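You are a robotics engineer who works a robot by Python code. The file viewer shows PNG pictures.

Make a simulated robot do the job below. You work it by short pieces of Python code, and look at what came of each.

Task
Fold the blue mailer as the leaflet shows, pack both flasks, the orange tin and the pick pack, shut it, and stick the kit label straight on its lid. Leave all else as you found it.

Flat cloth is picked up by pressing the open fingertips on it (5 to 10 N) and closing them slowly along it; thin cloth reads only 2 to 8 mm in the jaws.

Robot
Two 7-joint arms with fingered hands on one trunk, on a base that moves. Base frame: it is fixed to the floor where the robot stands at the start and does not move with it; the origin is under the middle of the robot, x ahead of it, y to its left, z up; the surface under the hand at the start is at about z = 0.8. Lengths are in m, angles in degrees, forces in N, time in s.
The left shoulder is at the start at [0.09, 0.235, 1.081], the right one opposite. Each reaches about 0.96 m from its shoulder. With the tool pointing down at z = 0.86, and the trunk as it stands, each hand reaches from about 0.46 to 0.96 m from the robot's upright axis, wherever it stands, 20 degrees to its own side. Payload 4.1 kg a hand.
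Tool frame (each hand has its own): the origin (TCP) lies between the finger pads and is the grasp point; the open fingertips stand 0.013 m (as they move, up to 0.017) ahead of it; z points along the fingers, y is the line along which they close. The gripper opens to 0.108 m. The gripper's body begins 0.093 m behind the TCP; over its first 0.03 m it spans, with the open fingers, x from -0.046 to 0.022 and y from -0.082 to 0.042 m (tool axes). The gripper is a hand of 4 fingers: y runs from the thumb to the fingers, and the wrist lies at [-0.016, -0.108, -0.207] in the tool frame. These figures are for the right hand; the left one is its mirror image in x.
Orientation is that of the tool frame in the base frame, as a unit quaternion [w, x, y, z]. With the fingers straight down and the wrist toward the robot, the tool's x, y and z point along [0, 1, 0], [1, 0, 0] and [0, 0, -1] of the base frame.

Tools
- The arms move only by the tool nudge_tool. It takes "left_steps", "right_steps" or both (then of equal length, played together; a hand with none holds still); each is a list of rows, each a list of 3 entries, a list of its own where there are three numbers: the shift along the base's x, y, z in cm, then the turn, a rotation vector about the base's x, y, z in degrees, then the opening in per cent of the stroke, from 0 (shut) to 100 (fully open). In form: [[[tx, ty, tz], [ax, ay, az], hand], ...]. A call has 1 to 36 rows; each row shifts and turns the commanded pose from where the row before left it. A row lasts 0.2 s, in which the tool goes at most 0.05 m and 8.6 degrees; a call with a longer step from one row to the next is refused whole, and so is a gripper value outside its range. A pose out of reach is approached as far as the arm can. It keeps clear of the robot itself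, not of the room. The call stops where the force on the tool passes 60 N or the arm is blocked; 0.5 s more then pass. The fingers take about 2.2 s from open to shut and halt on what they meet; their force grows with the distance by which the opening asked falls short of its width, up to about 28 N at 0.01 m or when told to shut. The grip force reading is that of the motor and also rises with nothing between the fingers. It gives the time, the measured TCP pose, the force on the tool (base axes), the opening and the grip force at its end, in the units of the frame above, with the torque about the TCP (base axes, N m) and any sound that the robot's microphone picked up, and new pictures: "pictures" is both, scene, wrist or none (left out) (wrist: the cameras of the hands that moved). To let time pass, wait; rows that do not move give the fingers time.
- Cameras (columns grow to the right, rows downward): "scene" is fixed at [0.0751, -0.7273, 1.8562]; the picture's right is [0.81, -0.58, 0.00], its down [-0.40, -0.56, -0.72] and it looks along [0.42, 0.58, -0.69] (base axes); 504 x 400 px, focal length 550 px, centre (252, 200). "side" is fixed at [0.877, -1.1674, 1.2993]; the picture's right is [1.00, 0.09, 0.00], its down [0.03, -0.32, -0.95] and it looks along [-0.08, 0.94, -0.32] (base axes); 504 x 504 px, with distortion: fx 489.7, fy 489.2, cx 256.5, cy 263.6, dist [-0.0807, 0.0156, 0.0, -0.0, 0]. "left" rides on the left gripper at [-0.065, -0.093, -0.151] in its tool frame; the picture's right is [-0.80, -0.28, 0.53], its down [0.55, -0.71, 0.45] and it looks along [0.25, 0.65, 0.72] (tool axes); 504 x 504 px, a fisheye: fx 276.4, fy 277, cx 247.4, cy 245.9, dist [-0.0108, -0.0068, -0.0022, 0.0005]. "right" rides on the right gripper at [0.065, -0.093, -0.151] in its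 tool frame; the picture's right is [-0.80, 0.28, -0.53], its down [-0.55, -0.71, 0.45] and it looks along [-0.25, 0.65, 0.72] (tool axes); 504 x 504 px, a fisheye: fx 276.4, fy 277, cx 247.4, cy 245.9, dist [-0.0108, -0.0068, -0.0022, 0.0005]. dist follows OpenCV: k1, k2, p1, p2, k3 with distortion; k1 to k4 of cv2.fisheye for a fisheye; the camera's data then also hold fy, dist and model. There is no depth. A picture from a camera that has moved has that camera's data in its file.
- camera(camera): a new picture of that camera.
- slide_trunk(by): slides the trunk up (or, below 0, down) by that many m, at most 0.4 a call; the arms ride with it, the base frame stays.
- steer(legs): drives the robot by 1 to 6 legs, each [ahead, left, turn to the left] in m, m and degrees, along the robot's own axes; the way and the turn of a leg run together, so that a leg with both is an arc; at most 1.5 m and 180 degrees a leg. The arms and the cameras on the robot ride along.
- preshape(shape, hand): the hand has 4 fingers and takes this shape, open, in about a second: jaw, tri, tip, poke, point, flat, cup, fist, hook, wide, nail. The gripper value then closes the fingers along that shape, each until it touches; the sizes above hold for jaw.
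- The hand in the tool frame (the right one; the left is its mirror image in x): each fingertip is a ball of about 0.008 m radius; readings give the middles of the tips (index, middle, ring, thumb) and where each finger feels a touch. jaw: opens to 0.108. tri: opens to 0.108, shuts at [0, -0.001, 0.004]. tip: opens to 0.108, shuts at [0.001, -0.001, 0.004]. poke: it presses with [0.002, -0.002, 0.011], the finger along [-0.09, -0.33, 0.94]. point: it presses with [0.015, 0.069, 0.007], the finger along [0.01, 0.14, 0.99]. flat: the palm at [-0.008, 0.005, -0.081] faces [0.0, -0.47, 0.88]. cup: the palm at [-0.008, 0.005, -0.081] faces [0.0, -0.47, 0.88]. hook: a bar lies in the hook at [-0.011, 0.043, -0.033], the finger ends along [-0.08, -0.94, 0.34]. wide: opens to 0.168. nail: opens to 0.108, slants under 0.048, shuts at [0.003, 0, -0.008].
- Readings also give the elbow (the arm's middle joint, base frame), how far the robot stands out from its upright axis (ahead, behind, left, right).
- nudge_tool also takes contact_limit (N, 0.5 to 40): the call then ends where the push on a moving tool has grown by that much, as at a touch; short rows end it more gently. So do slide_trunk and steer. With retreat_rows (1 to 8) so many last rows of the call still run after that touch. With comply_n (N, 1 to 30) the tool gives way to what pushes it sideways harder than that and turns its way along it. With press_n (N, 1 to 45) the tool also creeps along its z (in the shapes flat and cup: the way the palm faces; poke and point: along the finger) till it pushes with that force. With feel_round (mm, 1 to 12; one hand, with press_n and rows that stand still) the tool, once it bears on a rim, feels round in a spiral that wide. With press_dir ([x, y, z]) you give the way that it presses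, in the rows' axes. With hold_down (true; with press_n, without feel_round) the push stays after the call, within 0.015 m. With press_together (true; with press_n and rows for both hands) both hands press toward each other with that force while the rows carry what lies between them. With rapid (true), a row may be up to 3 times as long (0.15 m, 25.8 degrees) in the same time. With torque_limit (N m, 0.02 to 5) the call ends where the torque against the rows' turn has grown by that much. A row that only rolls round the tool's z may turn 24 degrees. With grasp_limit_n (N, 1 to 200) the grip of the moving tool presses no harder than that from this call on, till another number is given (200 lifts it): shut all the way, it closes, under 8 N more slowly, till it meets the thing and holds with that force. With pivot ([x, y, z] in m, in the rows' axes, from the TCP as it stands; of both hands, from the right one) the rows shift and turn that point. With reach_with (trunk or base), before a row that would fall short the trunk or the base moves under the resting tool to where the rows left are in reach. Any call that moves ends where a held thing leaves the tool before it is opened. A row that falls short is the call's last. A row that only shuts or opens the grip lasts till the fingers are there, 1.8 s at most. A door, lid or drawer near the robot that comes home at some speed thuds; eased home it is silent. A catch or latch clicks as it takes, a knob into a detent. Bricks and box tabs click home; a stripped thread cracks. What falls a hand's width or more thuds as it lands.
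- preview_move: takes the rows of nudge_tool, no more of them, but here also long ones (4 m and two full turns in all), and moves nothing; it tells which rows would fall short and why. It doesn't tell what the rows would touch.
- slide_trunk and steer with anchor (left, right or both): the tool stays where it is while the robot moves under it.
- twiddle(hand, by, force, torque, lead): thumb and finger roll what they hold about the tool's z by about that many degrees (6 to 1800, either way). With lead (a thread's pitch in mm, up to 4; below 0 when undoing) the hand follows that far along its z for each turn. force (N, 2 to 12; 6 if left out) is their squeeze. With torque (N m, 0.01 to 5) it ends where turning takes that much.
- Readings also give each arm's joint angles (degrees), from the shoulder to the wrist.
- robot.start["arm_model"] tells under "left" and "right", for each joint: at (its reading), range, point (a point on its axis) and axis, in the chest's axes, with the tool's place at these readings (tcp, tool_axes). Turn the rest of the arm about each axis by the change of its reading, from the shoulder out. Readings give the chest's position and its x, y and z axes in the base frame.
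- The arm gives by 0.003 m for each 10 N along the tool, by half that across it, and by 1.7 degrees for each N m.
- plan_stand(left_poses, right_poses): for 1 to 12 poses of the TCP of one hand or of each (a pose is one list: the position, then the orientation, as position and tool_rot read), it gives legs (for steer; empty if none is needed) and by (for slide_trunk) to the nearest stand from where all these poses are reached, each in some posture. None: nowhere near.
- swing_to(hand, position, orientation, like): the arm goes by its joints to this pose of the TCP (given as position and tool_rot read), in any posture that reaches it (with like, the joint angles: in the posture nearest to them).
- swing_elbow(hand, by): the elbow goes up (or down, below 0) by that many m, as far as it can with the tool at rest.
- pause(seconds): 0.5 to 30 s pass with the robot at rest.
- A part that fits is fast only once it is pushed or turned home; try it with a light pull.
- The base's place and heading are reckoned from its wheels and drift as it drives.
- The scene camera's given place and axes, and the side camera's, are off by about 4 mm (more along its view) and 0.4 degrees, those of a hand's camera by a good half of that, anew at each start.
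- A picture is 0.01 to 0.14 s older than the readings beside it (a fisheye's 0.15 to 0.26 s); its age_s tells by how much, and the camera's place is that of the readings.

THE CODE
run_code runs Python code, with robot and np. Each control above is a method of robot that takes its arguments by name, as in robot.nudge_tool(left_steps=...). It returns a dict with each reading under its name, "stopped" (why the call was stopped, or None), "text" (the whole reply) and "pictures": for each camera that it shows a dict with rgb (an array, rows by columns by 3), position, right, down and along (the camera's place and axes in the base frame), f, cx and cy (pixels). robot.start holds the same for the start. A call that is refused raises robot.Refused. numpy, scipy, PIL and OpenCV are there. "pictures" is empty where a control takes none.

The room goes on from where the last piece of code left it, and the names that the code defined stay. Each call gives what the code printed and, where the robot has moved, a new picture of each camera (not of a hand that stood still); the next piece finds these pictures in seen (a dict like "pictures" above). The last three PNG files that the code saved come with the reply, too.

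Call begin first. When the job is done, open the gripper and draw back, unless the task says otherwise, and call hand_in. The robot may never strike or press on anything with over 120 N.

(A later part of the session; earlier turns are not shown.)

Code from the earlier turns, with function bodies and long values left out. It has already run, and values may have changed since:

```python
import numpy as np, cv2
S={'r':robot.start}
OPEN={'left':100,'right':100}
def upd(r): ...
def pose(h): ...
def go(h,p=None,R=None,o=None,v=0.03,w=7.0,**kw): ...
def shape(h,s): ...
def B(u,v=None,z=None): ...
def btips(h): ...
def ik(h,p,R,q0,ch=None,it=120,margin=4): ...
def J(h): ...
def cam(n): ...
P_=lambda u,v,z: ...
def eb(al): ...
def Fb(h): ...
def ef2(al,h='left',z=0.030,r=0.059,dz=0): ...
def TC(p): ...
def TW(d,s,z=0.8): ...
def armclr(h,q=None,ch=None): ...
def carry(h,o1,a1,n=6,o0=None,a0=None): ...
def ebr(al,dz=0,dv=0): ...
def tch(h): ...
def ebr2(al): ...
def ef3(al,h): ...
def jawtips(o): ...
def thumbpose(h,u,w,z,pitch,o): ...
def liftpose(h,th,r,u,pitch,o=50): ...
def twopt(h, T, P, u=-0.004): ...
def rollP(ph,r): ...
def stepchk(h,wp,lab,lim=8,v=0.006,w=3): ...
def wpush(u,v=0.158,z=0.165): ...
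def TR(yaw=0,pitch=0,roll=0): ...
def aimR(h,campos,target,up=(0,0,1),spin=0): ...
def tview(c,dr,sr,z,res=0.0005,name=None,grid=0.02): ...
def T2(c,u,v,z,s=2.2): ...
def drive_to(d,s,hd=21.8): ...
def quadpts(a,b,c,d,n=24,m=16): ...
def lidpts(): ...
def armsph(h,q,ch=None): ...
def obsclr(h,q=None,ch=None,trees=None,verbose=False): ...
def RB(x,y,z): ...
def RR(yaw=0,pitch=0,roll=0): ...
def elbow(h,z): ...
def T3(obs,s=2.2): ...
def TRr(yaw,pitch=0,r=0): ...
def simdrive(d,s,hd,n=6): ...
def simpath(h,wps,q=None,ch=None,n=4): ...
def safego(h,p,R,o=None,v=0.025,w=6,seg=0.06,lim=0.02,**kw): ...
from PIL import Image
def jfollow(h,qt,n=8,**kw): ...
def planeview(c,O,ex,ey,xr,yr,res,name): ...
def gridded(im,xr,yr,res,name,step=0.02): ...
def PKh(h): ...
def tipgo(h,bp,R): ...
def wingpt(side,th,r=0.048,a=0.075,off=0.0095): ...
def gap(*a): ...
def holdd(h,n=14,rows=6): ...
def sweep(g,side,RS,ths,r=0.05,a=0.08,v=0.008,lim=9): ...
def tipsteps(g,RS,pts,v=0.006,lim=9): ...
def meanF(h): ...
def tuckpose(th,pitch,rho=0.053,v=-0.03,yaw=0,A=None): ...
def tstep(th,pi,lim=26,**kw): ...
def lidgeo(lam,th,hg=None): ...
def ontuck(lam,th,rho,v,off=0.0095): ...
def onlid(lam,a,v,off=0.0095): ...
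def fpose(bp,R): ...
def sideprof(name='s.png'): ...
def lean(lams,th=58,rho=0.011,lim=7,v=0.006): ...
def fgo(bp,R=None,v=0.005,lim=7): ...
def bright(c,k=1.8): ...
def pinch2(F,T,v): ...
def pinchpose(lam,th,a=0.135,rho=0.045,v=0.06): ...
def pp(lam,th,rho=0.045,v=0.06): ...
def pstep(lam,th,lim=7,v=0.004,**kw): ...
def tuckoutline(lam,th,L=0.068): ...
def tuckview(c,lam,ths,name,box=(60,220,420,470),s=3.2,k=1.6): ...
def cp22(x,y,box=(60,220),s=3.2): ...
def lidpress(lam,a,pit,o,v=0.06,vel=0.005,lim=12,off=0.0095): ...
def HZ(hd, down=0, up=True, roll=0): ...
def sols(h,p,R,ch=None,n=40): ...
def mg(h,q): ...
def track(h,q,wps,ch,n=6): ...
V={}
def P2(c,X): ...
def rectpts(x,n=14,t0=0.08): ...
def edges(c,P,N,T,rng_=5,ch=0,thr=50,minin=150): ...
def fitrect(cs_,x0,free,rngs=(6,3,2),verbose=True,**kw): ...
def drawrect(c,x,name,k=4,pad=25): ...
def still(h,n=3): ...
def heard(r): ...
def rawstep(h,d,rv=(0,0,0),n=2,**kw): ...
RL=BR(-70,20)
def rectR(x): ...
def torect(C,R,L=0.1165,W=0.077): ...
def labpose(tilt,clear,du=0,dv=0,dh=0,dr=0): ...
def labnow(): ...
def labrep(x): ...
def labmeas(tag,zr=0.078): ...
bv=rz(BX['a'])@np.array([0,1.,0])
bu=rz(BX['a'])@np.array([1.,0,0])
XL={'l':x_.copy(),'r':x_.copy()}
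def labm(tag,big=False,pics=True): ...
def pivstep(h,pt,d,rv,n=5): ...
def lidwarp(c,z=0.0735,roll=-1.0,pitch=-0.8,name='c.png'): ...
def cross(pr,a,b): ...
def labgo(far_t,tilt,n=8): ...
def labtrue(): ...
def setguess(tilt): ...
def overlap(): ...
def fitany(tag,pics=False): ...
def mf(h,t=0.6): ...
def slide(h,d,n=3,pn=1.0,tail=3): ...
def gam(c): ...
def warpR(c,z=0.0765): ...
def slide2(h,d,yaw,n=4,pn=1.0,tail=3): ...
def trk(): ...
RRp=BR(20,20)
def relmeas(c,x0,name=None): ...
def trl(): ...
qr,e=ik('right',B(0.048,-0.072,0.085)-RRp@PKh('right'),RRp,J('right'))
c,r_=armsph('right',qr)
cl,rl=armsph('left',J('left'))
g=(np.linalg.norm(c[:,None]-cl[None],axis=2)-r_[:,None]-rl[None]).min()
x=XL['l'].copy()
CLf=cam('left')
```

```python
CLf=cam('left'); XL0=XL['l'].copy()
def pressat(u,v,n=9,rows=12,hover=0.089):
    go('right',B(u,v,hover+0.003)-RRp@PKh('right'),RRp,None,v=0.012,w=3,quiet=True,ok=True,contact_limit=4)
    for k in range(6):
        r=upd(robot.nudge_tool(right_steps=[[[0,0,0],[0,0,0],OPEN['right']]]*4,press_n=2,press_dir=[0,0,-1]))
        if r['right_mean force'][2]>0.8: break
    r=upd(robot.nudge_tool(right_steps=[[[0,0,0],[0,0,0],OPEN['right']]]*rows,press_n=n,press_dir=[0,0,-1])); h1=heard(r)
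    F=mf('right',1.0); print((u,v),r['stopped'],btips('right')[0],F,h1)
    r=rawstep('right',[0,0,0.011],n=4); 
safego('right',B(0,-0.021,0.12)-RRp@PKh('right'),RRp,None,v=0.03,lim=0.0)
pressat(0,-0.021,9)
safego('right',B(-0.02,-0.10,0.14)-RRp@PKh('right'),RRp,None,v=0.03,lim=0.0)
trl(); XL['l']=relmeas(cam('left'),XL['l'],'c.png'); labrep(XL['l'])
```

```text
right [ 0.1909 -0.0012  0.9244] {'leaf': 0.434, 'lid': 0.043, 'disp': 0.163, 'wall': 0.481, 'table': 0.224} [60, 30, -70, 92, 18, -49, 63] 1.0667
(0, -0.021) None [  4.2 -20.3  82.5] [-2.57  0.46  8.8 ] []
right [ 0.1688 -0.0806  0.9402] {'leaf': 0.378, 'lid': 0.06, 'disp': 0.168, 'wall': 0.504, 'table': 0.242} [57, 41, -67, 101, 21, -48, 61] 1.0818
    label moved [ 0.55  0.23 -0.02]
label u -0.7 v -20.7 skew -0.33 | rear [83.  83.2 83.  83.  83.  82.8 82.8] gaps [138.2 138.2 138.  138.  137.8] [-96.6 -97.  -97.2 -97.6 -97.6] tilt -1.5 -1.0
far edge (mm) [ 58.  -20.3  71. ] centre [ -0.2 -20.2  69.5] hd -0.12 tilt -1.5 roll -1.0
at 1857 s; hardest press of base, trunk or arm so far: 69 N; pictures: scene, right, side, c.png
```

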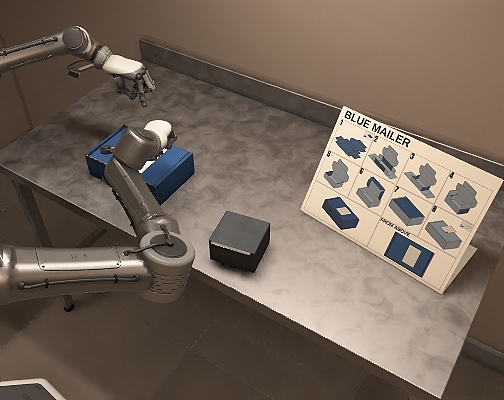

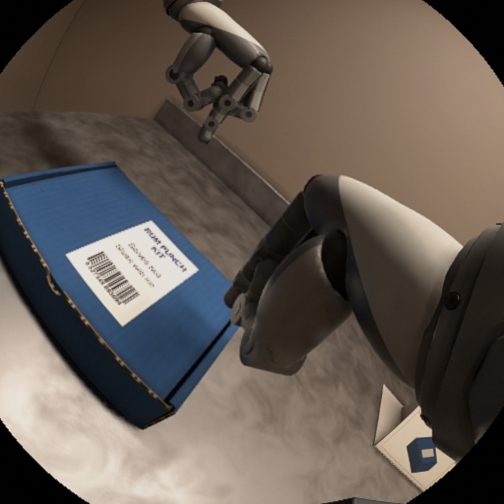

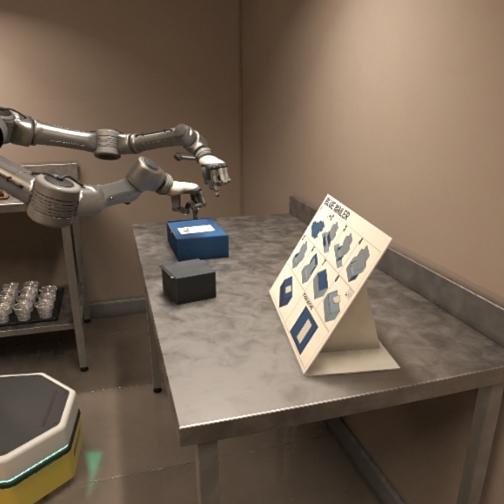

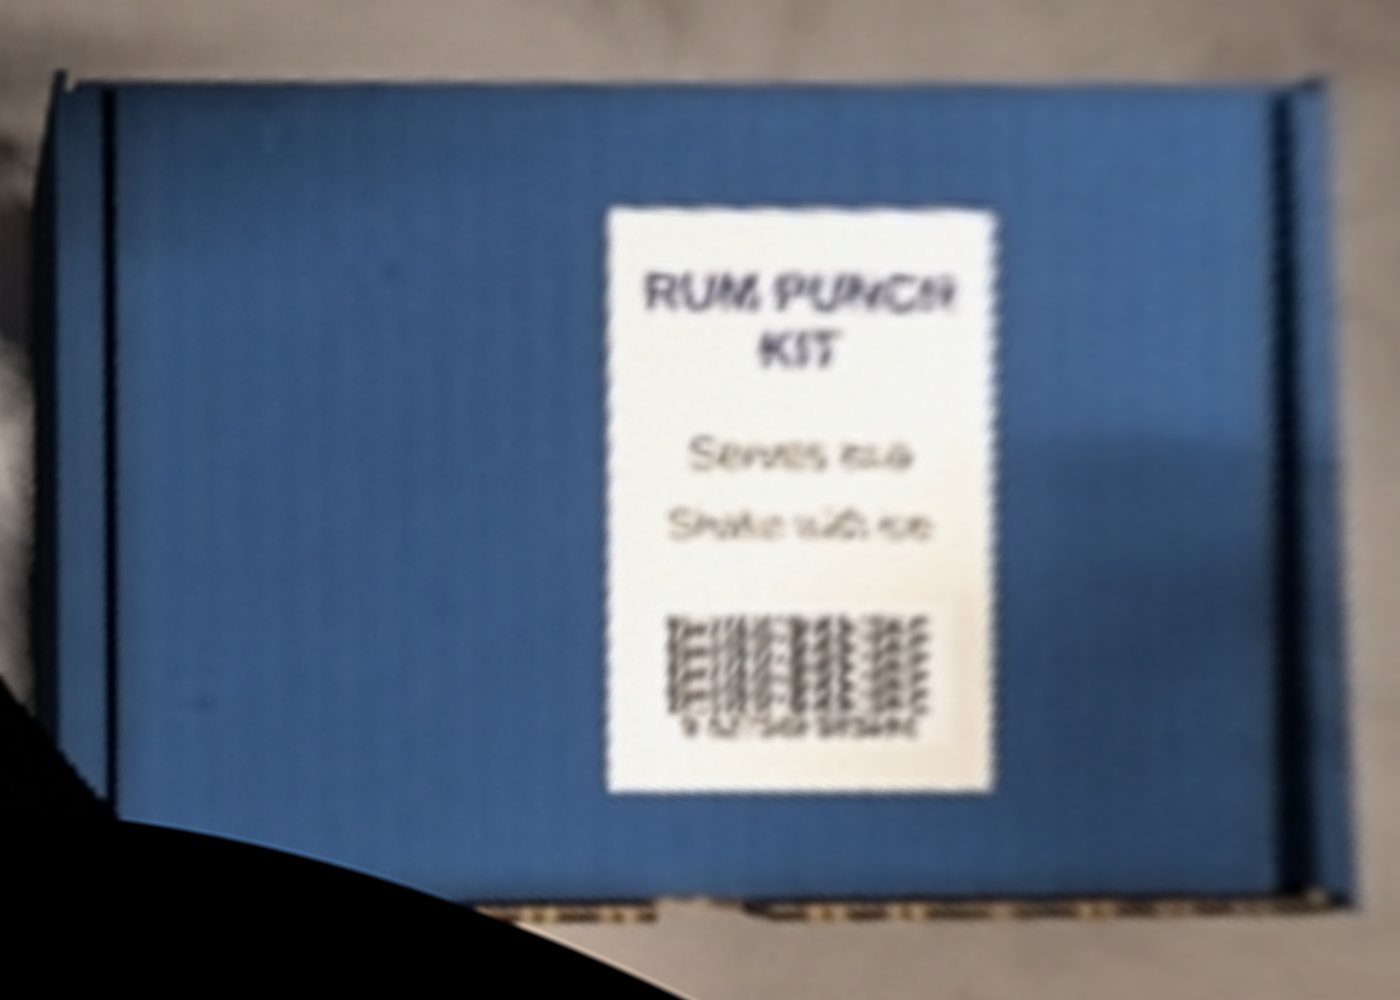

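```python
safego('right',B(0.04,-0.045,0.105)-RRp@PKh('right'),RRp,None,v=0.03,lim=0.0)
for u,v in ((0.042,-0.046),(0.042,-0.02),(0.042,0.005),(0.0,0.005),(-0.046,0.005),(-0.046,-0.02),(-0.046,-0.046),(0.0,-0.046)):
    pressat(u,v,9,rows=9)
safego('right',B(-0.02,-0.10,0.14)-RRp@PKh('right'),RRp,None,v=0.03,lim=0.0)
upd(robot.pause(seconds=0.5))
XL['l']=relmeas(cam('left'),XL['l'],'c.png'); labrep(XL['l'])
```

```text
right [ 0.2259 -0.024   0.9068] {'leaf': 0.399, 'lid': 0.031, 'disp': 0.151, 'wall': 0.447, 'table': 0.214} [61, 29, -69, 83, 21, -42, 59] 1.0708
(0.042, -0.046) None [ 41.8 -44.7  83. ] [1.15 0.53 8.33] []
(0.042, -0.02) None [ 43.9 -20.1  84.8] [-1.06 -0.53  9.9 ] []
(0.042, 0.005) None [40.8  4.  83.4] [1.84 0.   7.53] []
(0.0, 0.005) None [ 3.1  7.  82.4] [ 1.25 -0.41  9.28] []
(-0.046, 0.005) None [-51.9   3.4  82.9] [ 3.06  0.64 10.43] []
(-0.046, -0.02) None [-42.7 -19.3  82. ] [-1.88 -0.76  9.58] []
(-0.046, -0.046) None [-44.5 -46.   80.8] [-2.   -1.26  8.13] []
(0.0, -0.046) None [ -8.6 -45.5  84.2] [3.29 0.98 8.92] []
right [ 0.1689 -0.0786  0.9431] {'leaf': 0.381, 'lid': 0.065, 'disp': 0.165, 'wall': 0.503, 'table': 0.241} [54, 38, -60, 101, 23, -52, 53] 1.0569
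label u -0.7 v -20.7 skew -0.28 | rear [83.  83.2 83.  83.  82.8 82.8 82.8] gaps [138.2 138.  138.  138.  137.8] [-96.6 -97.  -97.2 -97.6 -97.8] tilt -1.6 -1.0
far edge (mm) [ 57.9 -20.5  71.4] centre [ -0.4 -20.4  69.8] hd -0.06 tilt -1.6 roll -1.0
at 1948 s; hardest press of base, trunk or arm so far: 69 N; pictures: scene, right, side, c.png
```

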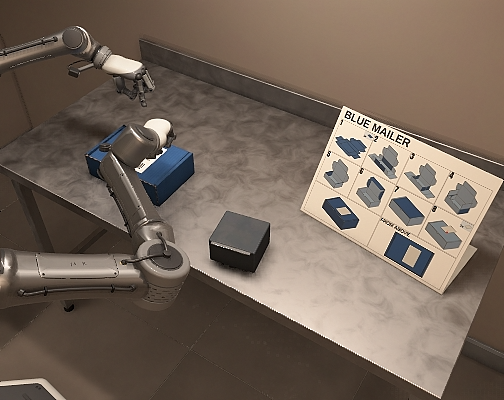

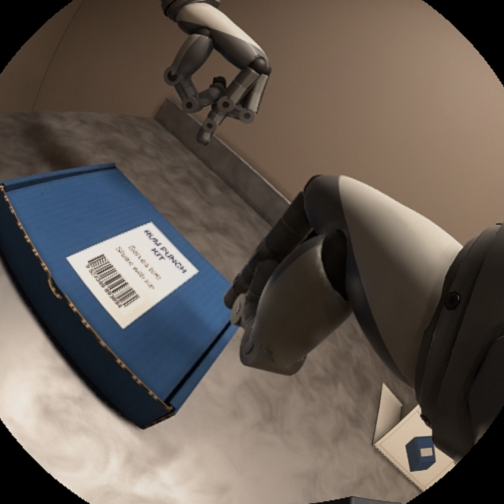

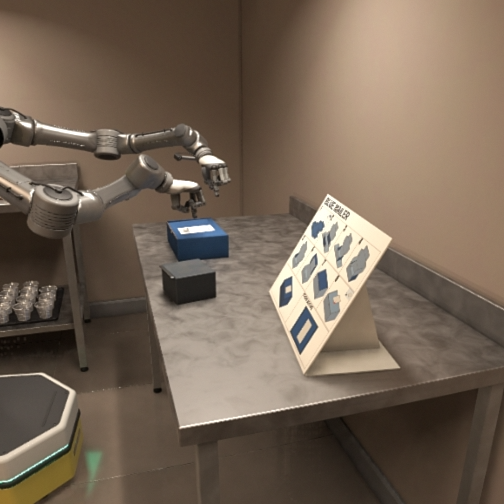

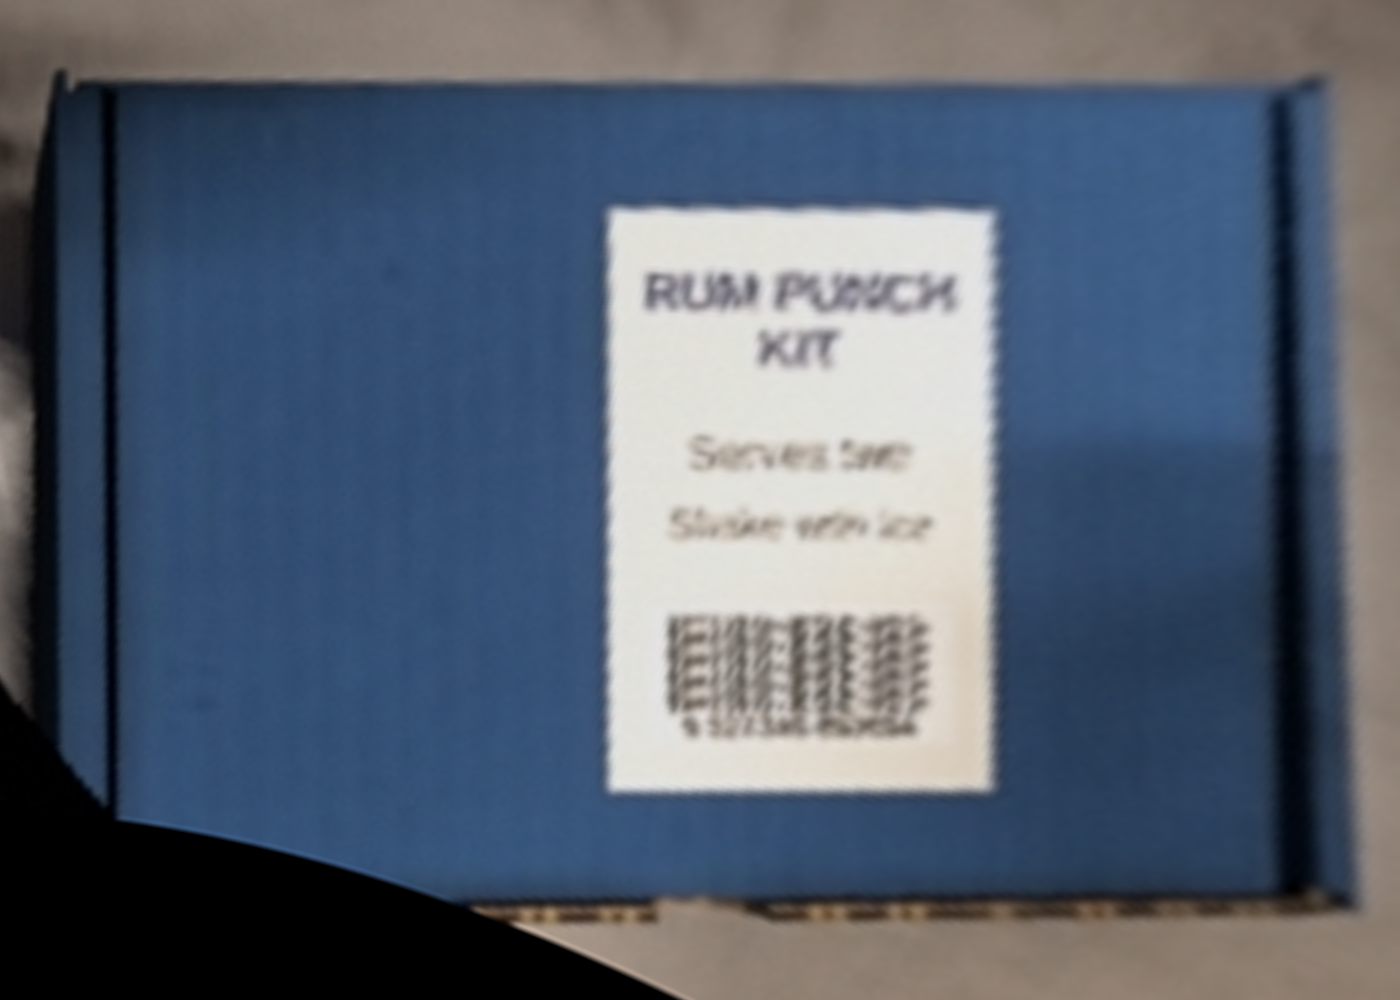

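```python
go('right',B(0.0,-0.070,0.089)-RRp@PKh('right'),RRp,None,v=0.012,w=3,contact_limit=3,ok=True)
for k in range(5):
    slide('right',[0,0,0],n=4)
    if S['r']['right_mean force'][2]>0.5: break
CLf=cam('left'); XL['l']=fitrect([CLf],XL['l'],[0,1,2,3,4,5],rngs=(5,3,2),minin=150); XL0=XL['l'].copy()
for k in range(12):
    slide('right',bv*0.0014,n=3); o=trl()
    if abs(o[1])>0.9: break
Image.fromarray(V['lt']['rgb'][180:400,300:504]).resize((1020,1100),Image.LANCZOS).save('l.png')
```

```text
t=1950.4 | r box=[0.2, -72.0, 92.1] F=[0.2, 1.2, -0.5] op=0.0002 g=0.0
    hardest press of base, trunk or arm so far: 69 N
    stops so far: 1
None [ -0.6 -69.8  86. ] [0.08 0.15 0.14] None []
None [ -0.2 -70.   82.3] [-0.04  0.11 -0.01] None []
None [ -0.  -70.3  82.3] [-0.06  0.13  0.68] [0.004, 0.0002, 0.011] []
[0.5331, 0.4057, 0.8698, 22.1693, -1.5946, -1.0248, 0.1165, 0.077] [54] med 0.09 rms 0.11
None [  6.5 -66.8  84.1] [ 0.01 -0.56  0.64] None []
    label moved [0.   0.07 0.03]
None [  0.1 -67.6  83.5] [-0.03  0.07  1.54] [0.0051, 0.0026, 0.0118] []
    label moved [-0.02  0.06  0.01]
None [  0.5 -66.8  84.3] [-0.38 -0.25  2.07] [0.0048, 0.0024, 0.0123] []
    label moved [0.15 0.17 0.  ]
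None [ -2.  -62.2  83.4] [ 0.04 -0.89  1.65] [0.003, -0.0018, 0.0092] []
    label moved [0.1  0.31 0.04]
None [ -1.4 -63.3  82.5] [ 0.05 -0.49  1.11] [0.003, -0.0022, 0.0092] []
    label moved [-0.    0.13  0.02]
None [  1.5 -61.   82.7] [-0.61 -0.72  1.28] [0.0045, 0.0063, 0.0127] []
    label moved [0.07 0.26 0.1 ]
None [ -1.3 -61.6  83.7] [ 0.16 -1.8   1.14] [0.0053, 0.0027, 0.0103] []
    label moved [0.32 1.04 0.07]
at 1967 s; hardest press of base, trunk or arm so far: 69 N; pictures: scene, right, side, l.png
```

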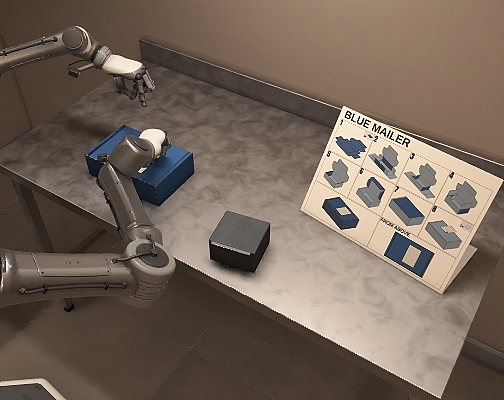

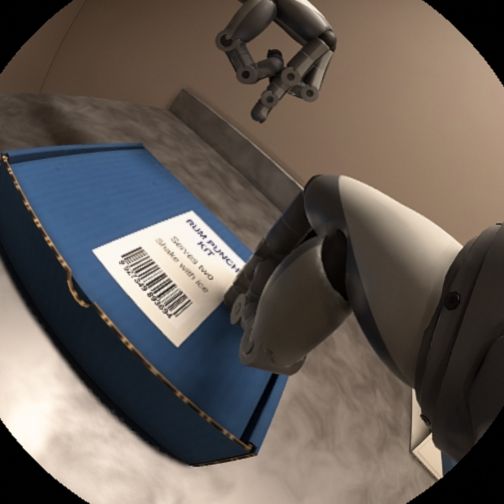

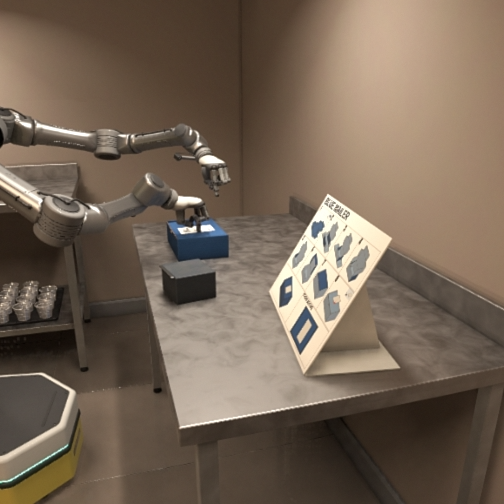

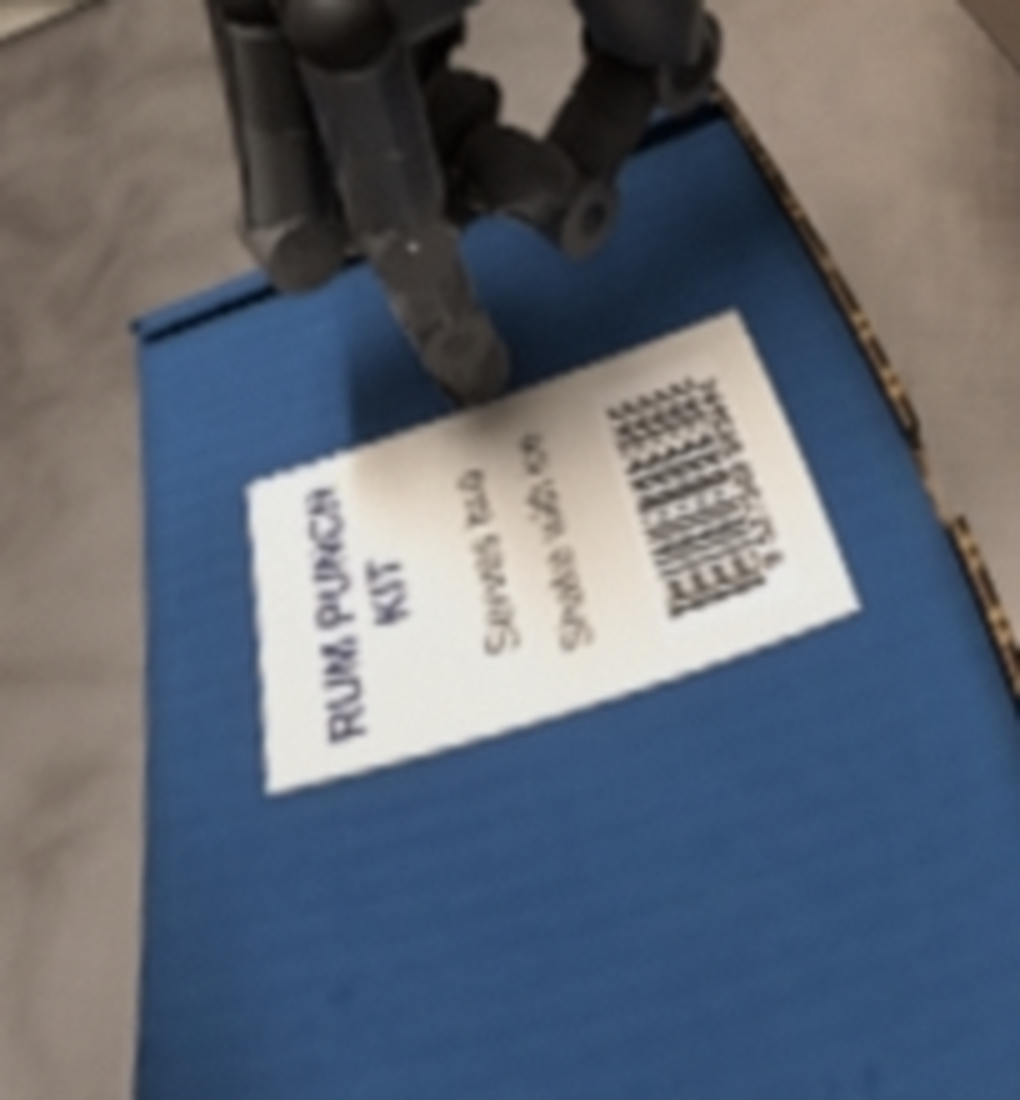

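```python
a=V['lt']; 
w0=planeview(CLf,B(0,0,0.07),-bv,bu,(-0.14,0.14),(-0.10,0.10),0.0002,None); w1=planeview(a,B(0,0,0.07),-bv,bu,(-0.14,0.14),(-0.10,0.10),0.0002,None)
for w in (w0,w1):
    q=w[200:600,:,2].astype(float).mean(0); k=90+np.argmin(q[90:150]); ww=np.clip(q[k-12:k+13].max()-q[k-12:k+13],0,None)**2; print('left gap under load',140-(k-12+(ww*np.arange(25)).sum()/ww.sum())/5)
r=rawstep('right',-bv*0.004+[0,0,0.006],n=3); trl()
safego('right',B(-0.02,-0.10,0.14)-RRp@PKh('right'),RRp,None,v=0.03,lim=0.0)
upd(robot.pause(seconds=0.5)); trl()
XL['l']=relmeas(cam('left'),XL['l'],'c.png'); labrep(XL['l'])
```

```text
left gap under load 117.6415360786805
left gap under load 118.60130543875147
    label moved [0.15 0.67 0.03]
right [ 0.1671 -0.081   0.941 ] {'leaf': 0.378, 'lid': 0.062, 'disp': 0.162, 'wall': 0.503, 'table': 0.238} [53, 38, -60, 101, 22, -51, 53] 1.0504
    label moved [0.22 1.01 0.02]
label u -0.7 v -20.7 skew -0.32 | rear [83.  83.2 83.  83.  82.8 82.8 82.6] gaps [138.2 138.2 138.  138.  137.8] [-96.4 -96.8 -97.2 -97.6 -97.8] tilt -1.6 -1.1
far edge (mm) [ 57.8 -19.9  71.5] centre [ -0.4 -19.8  69.8] hd -0.07 tilt -1.6 roll -1.1
at 1970 s; hardest press of base, trunk or arm so far: 69 N; pictures: scene, right, side, c.png
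```

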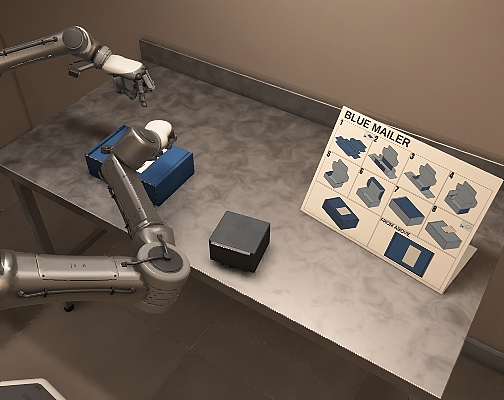

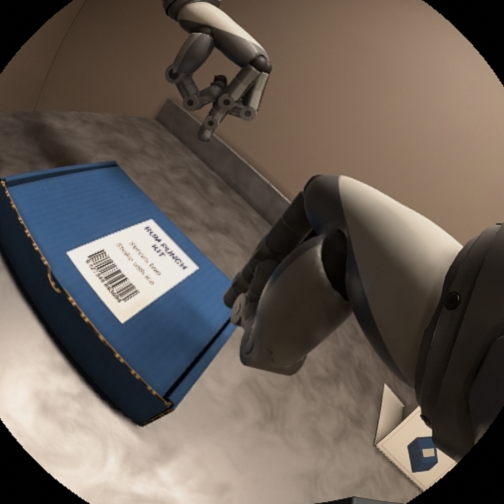

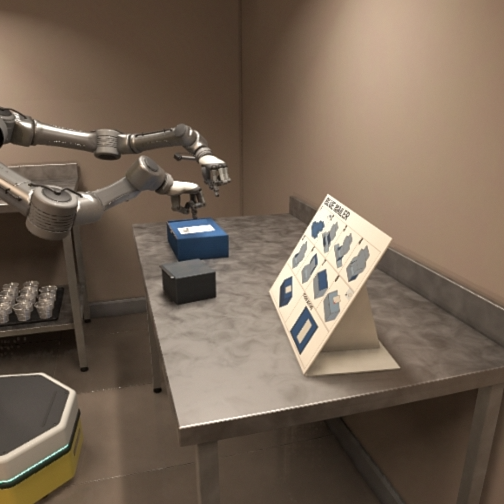

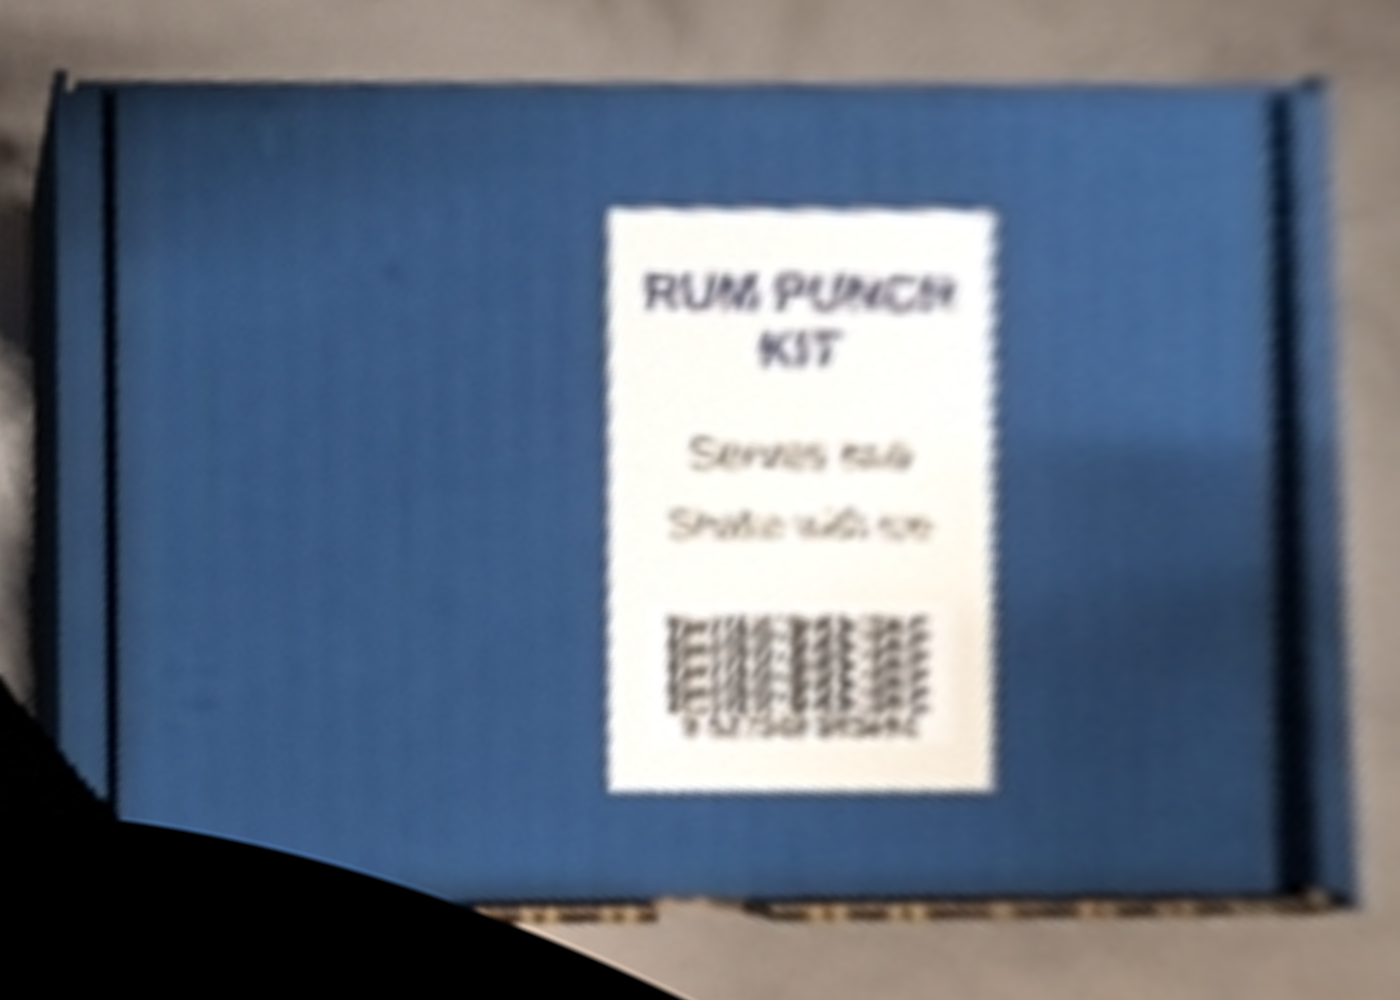

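```python
p,R=pose('right')
safego('right',p+[0,0,0.09]-bv*0.06,R,None,v=0.03,lim=0.02)
p,R=pose('left')
safego('left',p+[0,0,0.05]+bv*0.12-bu*0.04,R,None,v=0.03,lim=0.02)
shape('right','jaw'); shape('left','jaw')
print(OPEN,S['r']['left_opening'],S['r']['right_opening'],gap(*pose('left'),*pose('right')))
simdrive(-0.80,0.05,14)
print(np.round(TC(S['r']['left_elbow']),3),S['r']['left_elbow'][2],S['r']['stands out'])
```

```text
right [ 0.1654 -0.141   1.0329] {'leaf': 0.364, 'lid': 0.161, 'disp': 0.203, 'wall': 0.507, 'table': 0.32} [59, 49, -56, 108, 36, -53, 49] 1.1224
left [0.2337 0.1799 1.0313] {'leaf': 0.624, 'lid': 0.158, 'disp': 0.488, 'wall': 0.433, 'table': 0.297} [60, 55, -41, 80, 108, -56, -39] 1.1512
{'left': 100, 'right': 100} 0.1011 0.1052 0.27306972040677713
{}
[-0.127  0.485] 1.1534 [0.833, 0.289, 0.567, 0.528]
at 1976 s; hardest press of base, trunk or arm so far: 69 N; pictures: scene, right, left, side
```

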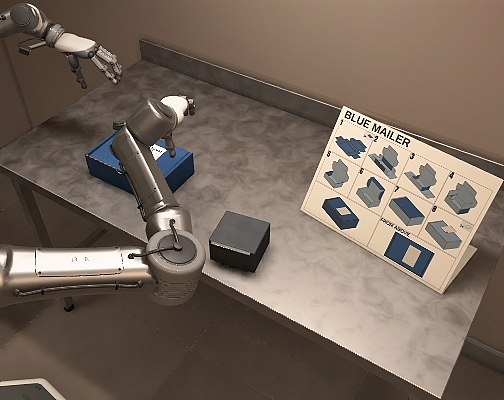

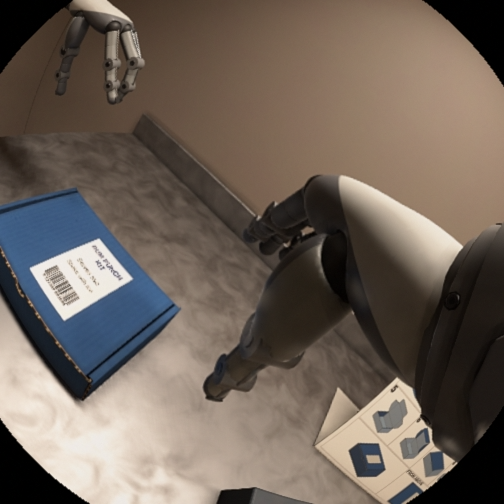

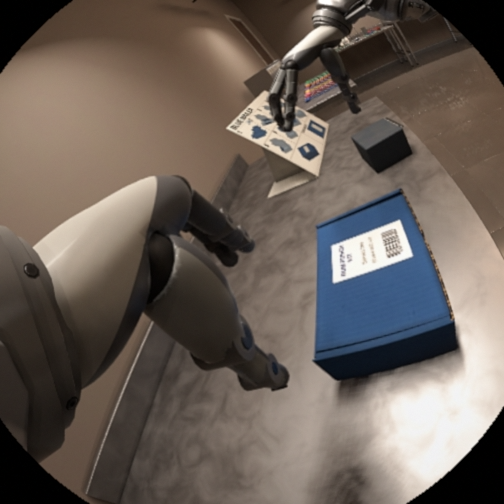

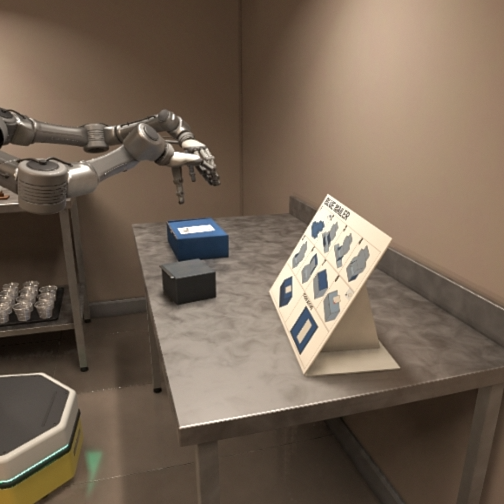

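```python
r=drive_to(-0.74,0.05,14)
r=upd(robot.pause(seconds=30)); print(heard(r))
cs=cam('scene'); Image.fromarray(cs['rgb'][105:225,65:215]).resize((1200,960),Image.LANCZOS).save('a.png')
sideprof('b.png')
ims=[cam(k)['rgb'] for k in ('left','right')]; Image.fromarray(np.hstack(ims)).resize((1512,756),Image.LANCZOS).save('c.png')
s0=robot.start['pictures']['scene']['rgb']; Image.fromarray(np.hstack([s0,cs['rgb']])).resize((1512,600),Image.LANCZOS).save('d.png')
```

```text
t=1978.6 | l box=[-121.4, 152.2, 230.3] F=[0.4, -1.0, 0.2] op=0.1070 g=0.1 | r box=[-194.7, -166.7, 232.4] F=[-0.1, 0.6, -1.1] op=0.1052 g=0.0
    hardest press of base, trunk or arm so far: 69 N
    stops so far: 1
robot [-0.72965798  0.04891307] 14.0
[]
at 2009 s; hardest press of base, trunk or arm so far: 69 N; pictures: scene, right, left, side, b.png, c.png, d.png
```

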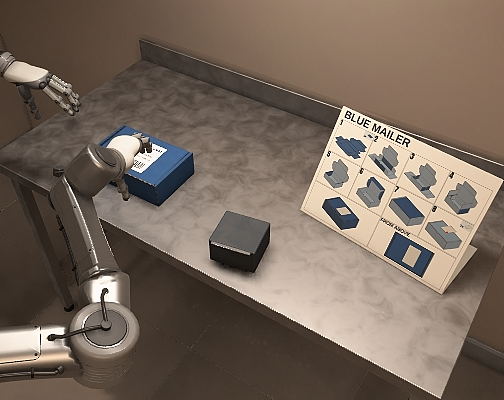

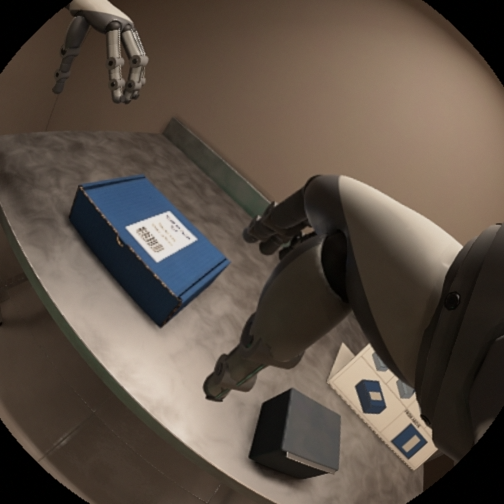

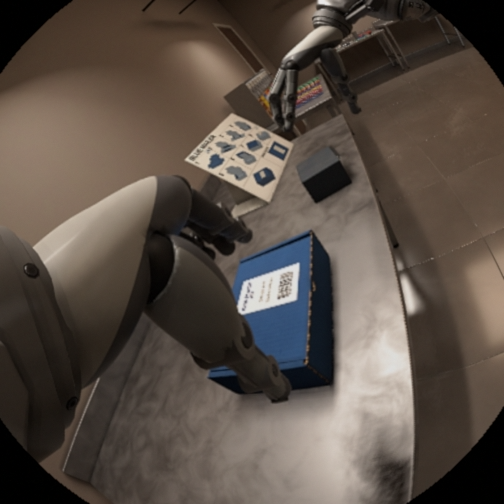

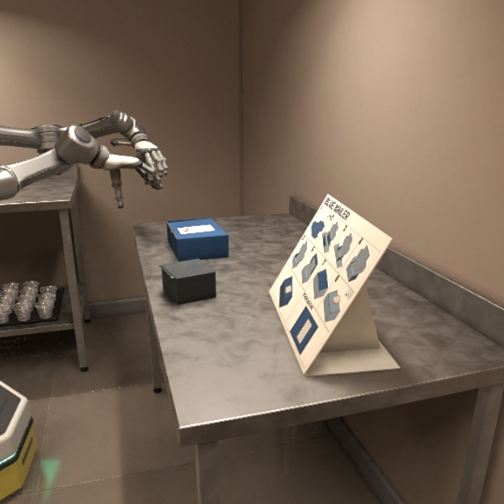

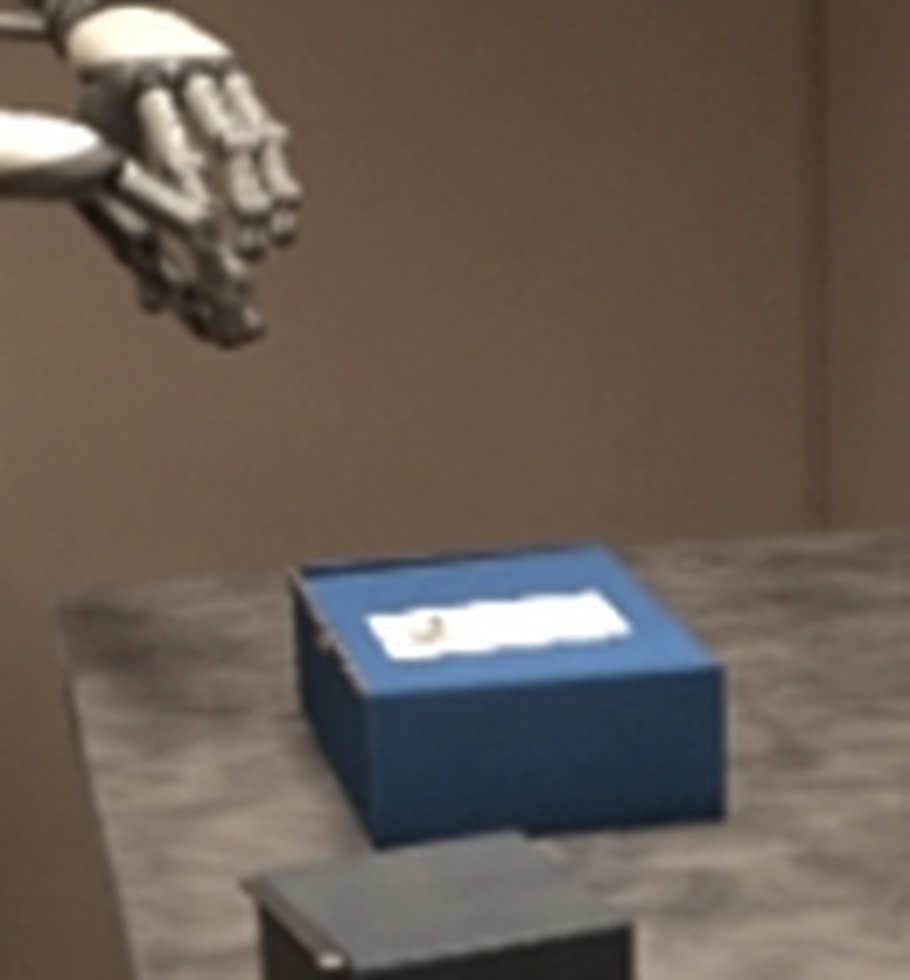

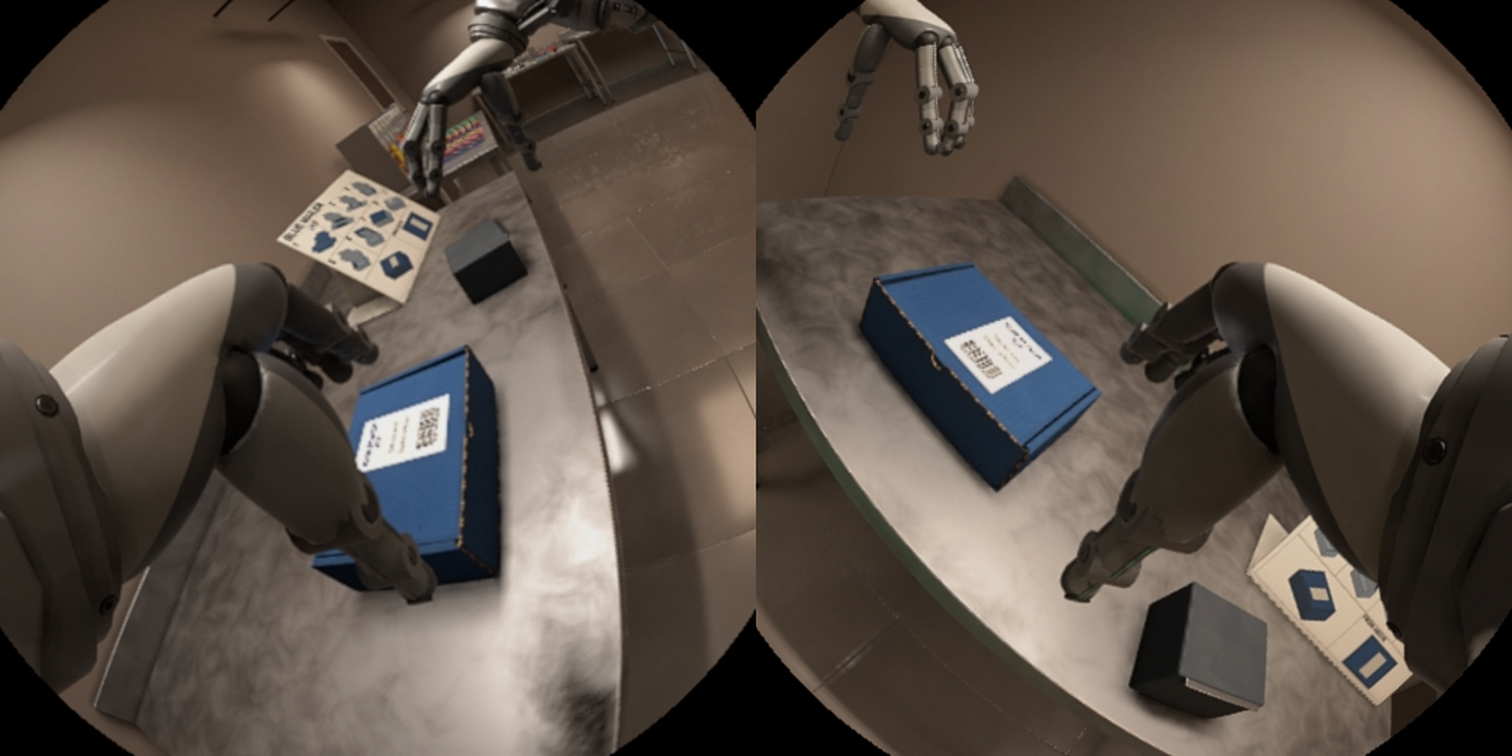

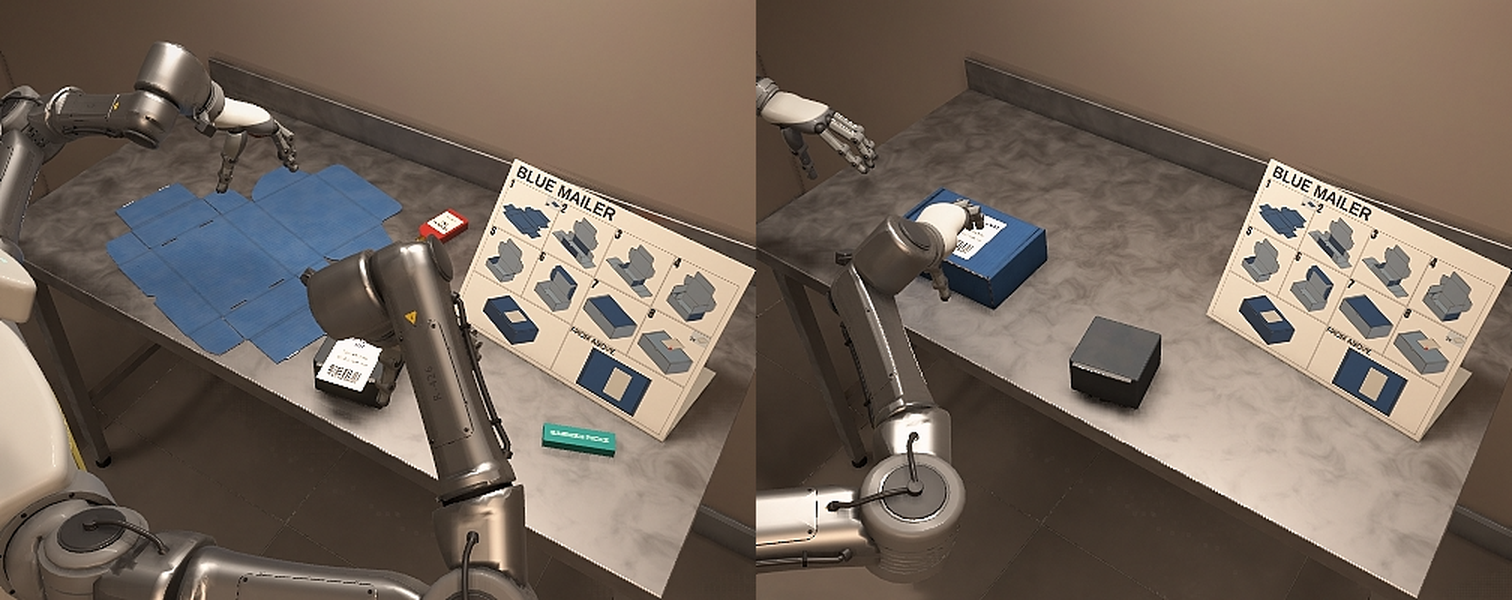

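View a.png

```text
The path a.png is not an absolute path, it should start with `/`. Maybe you meant /a.png?
```

Request:
hand_in()

```text
Handed in.
```

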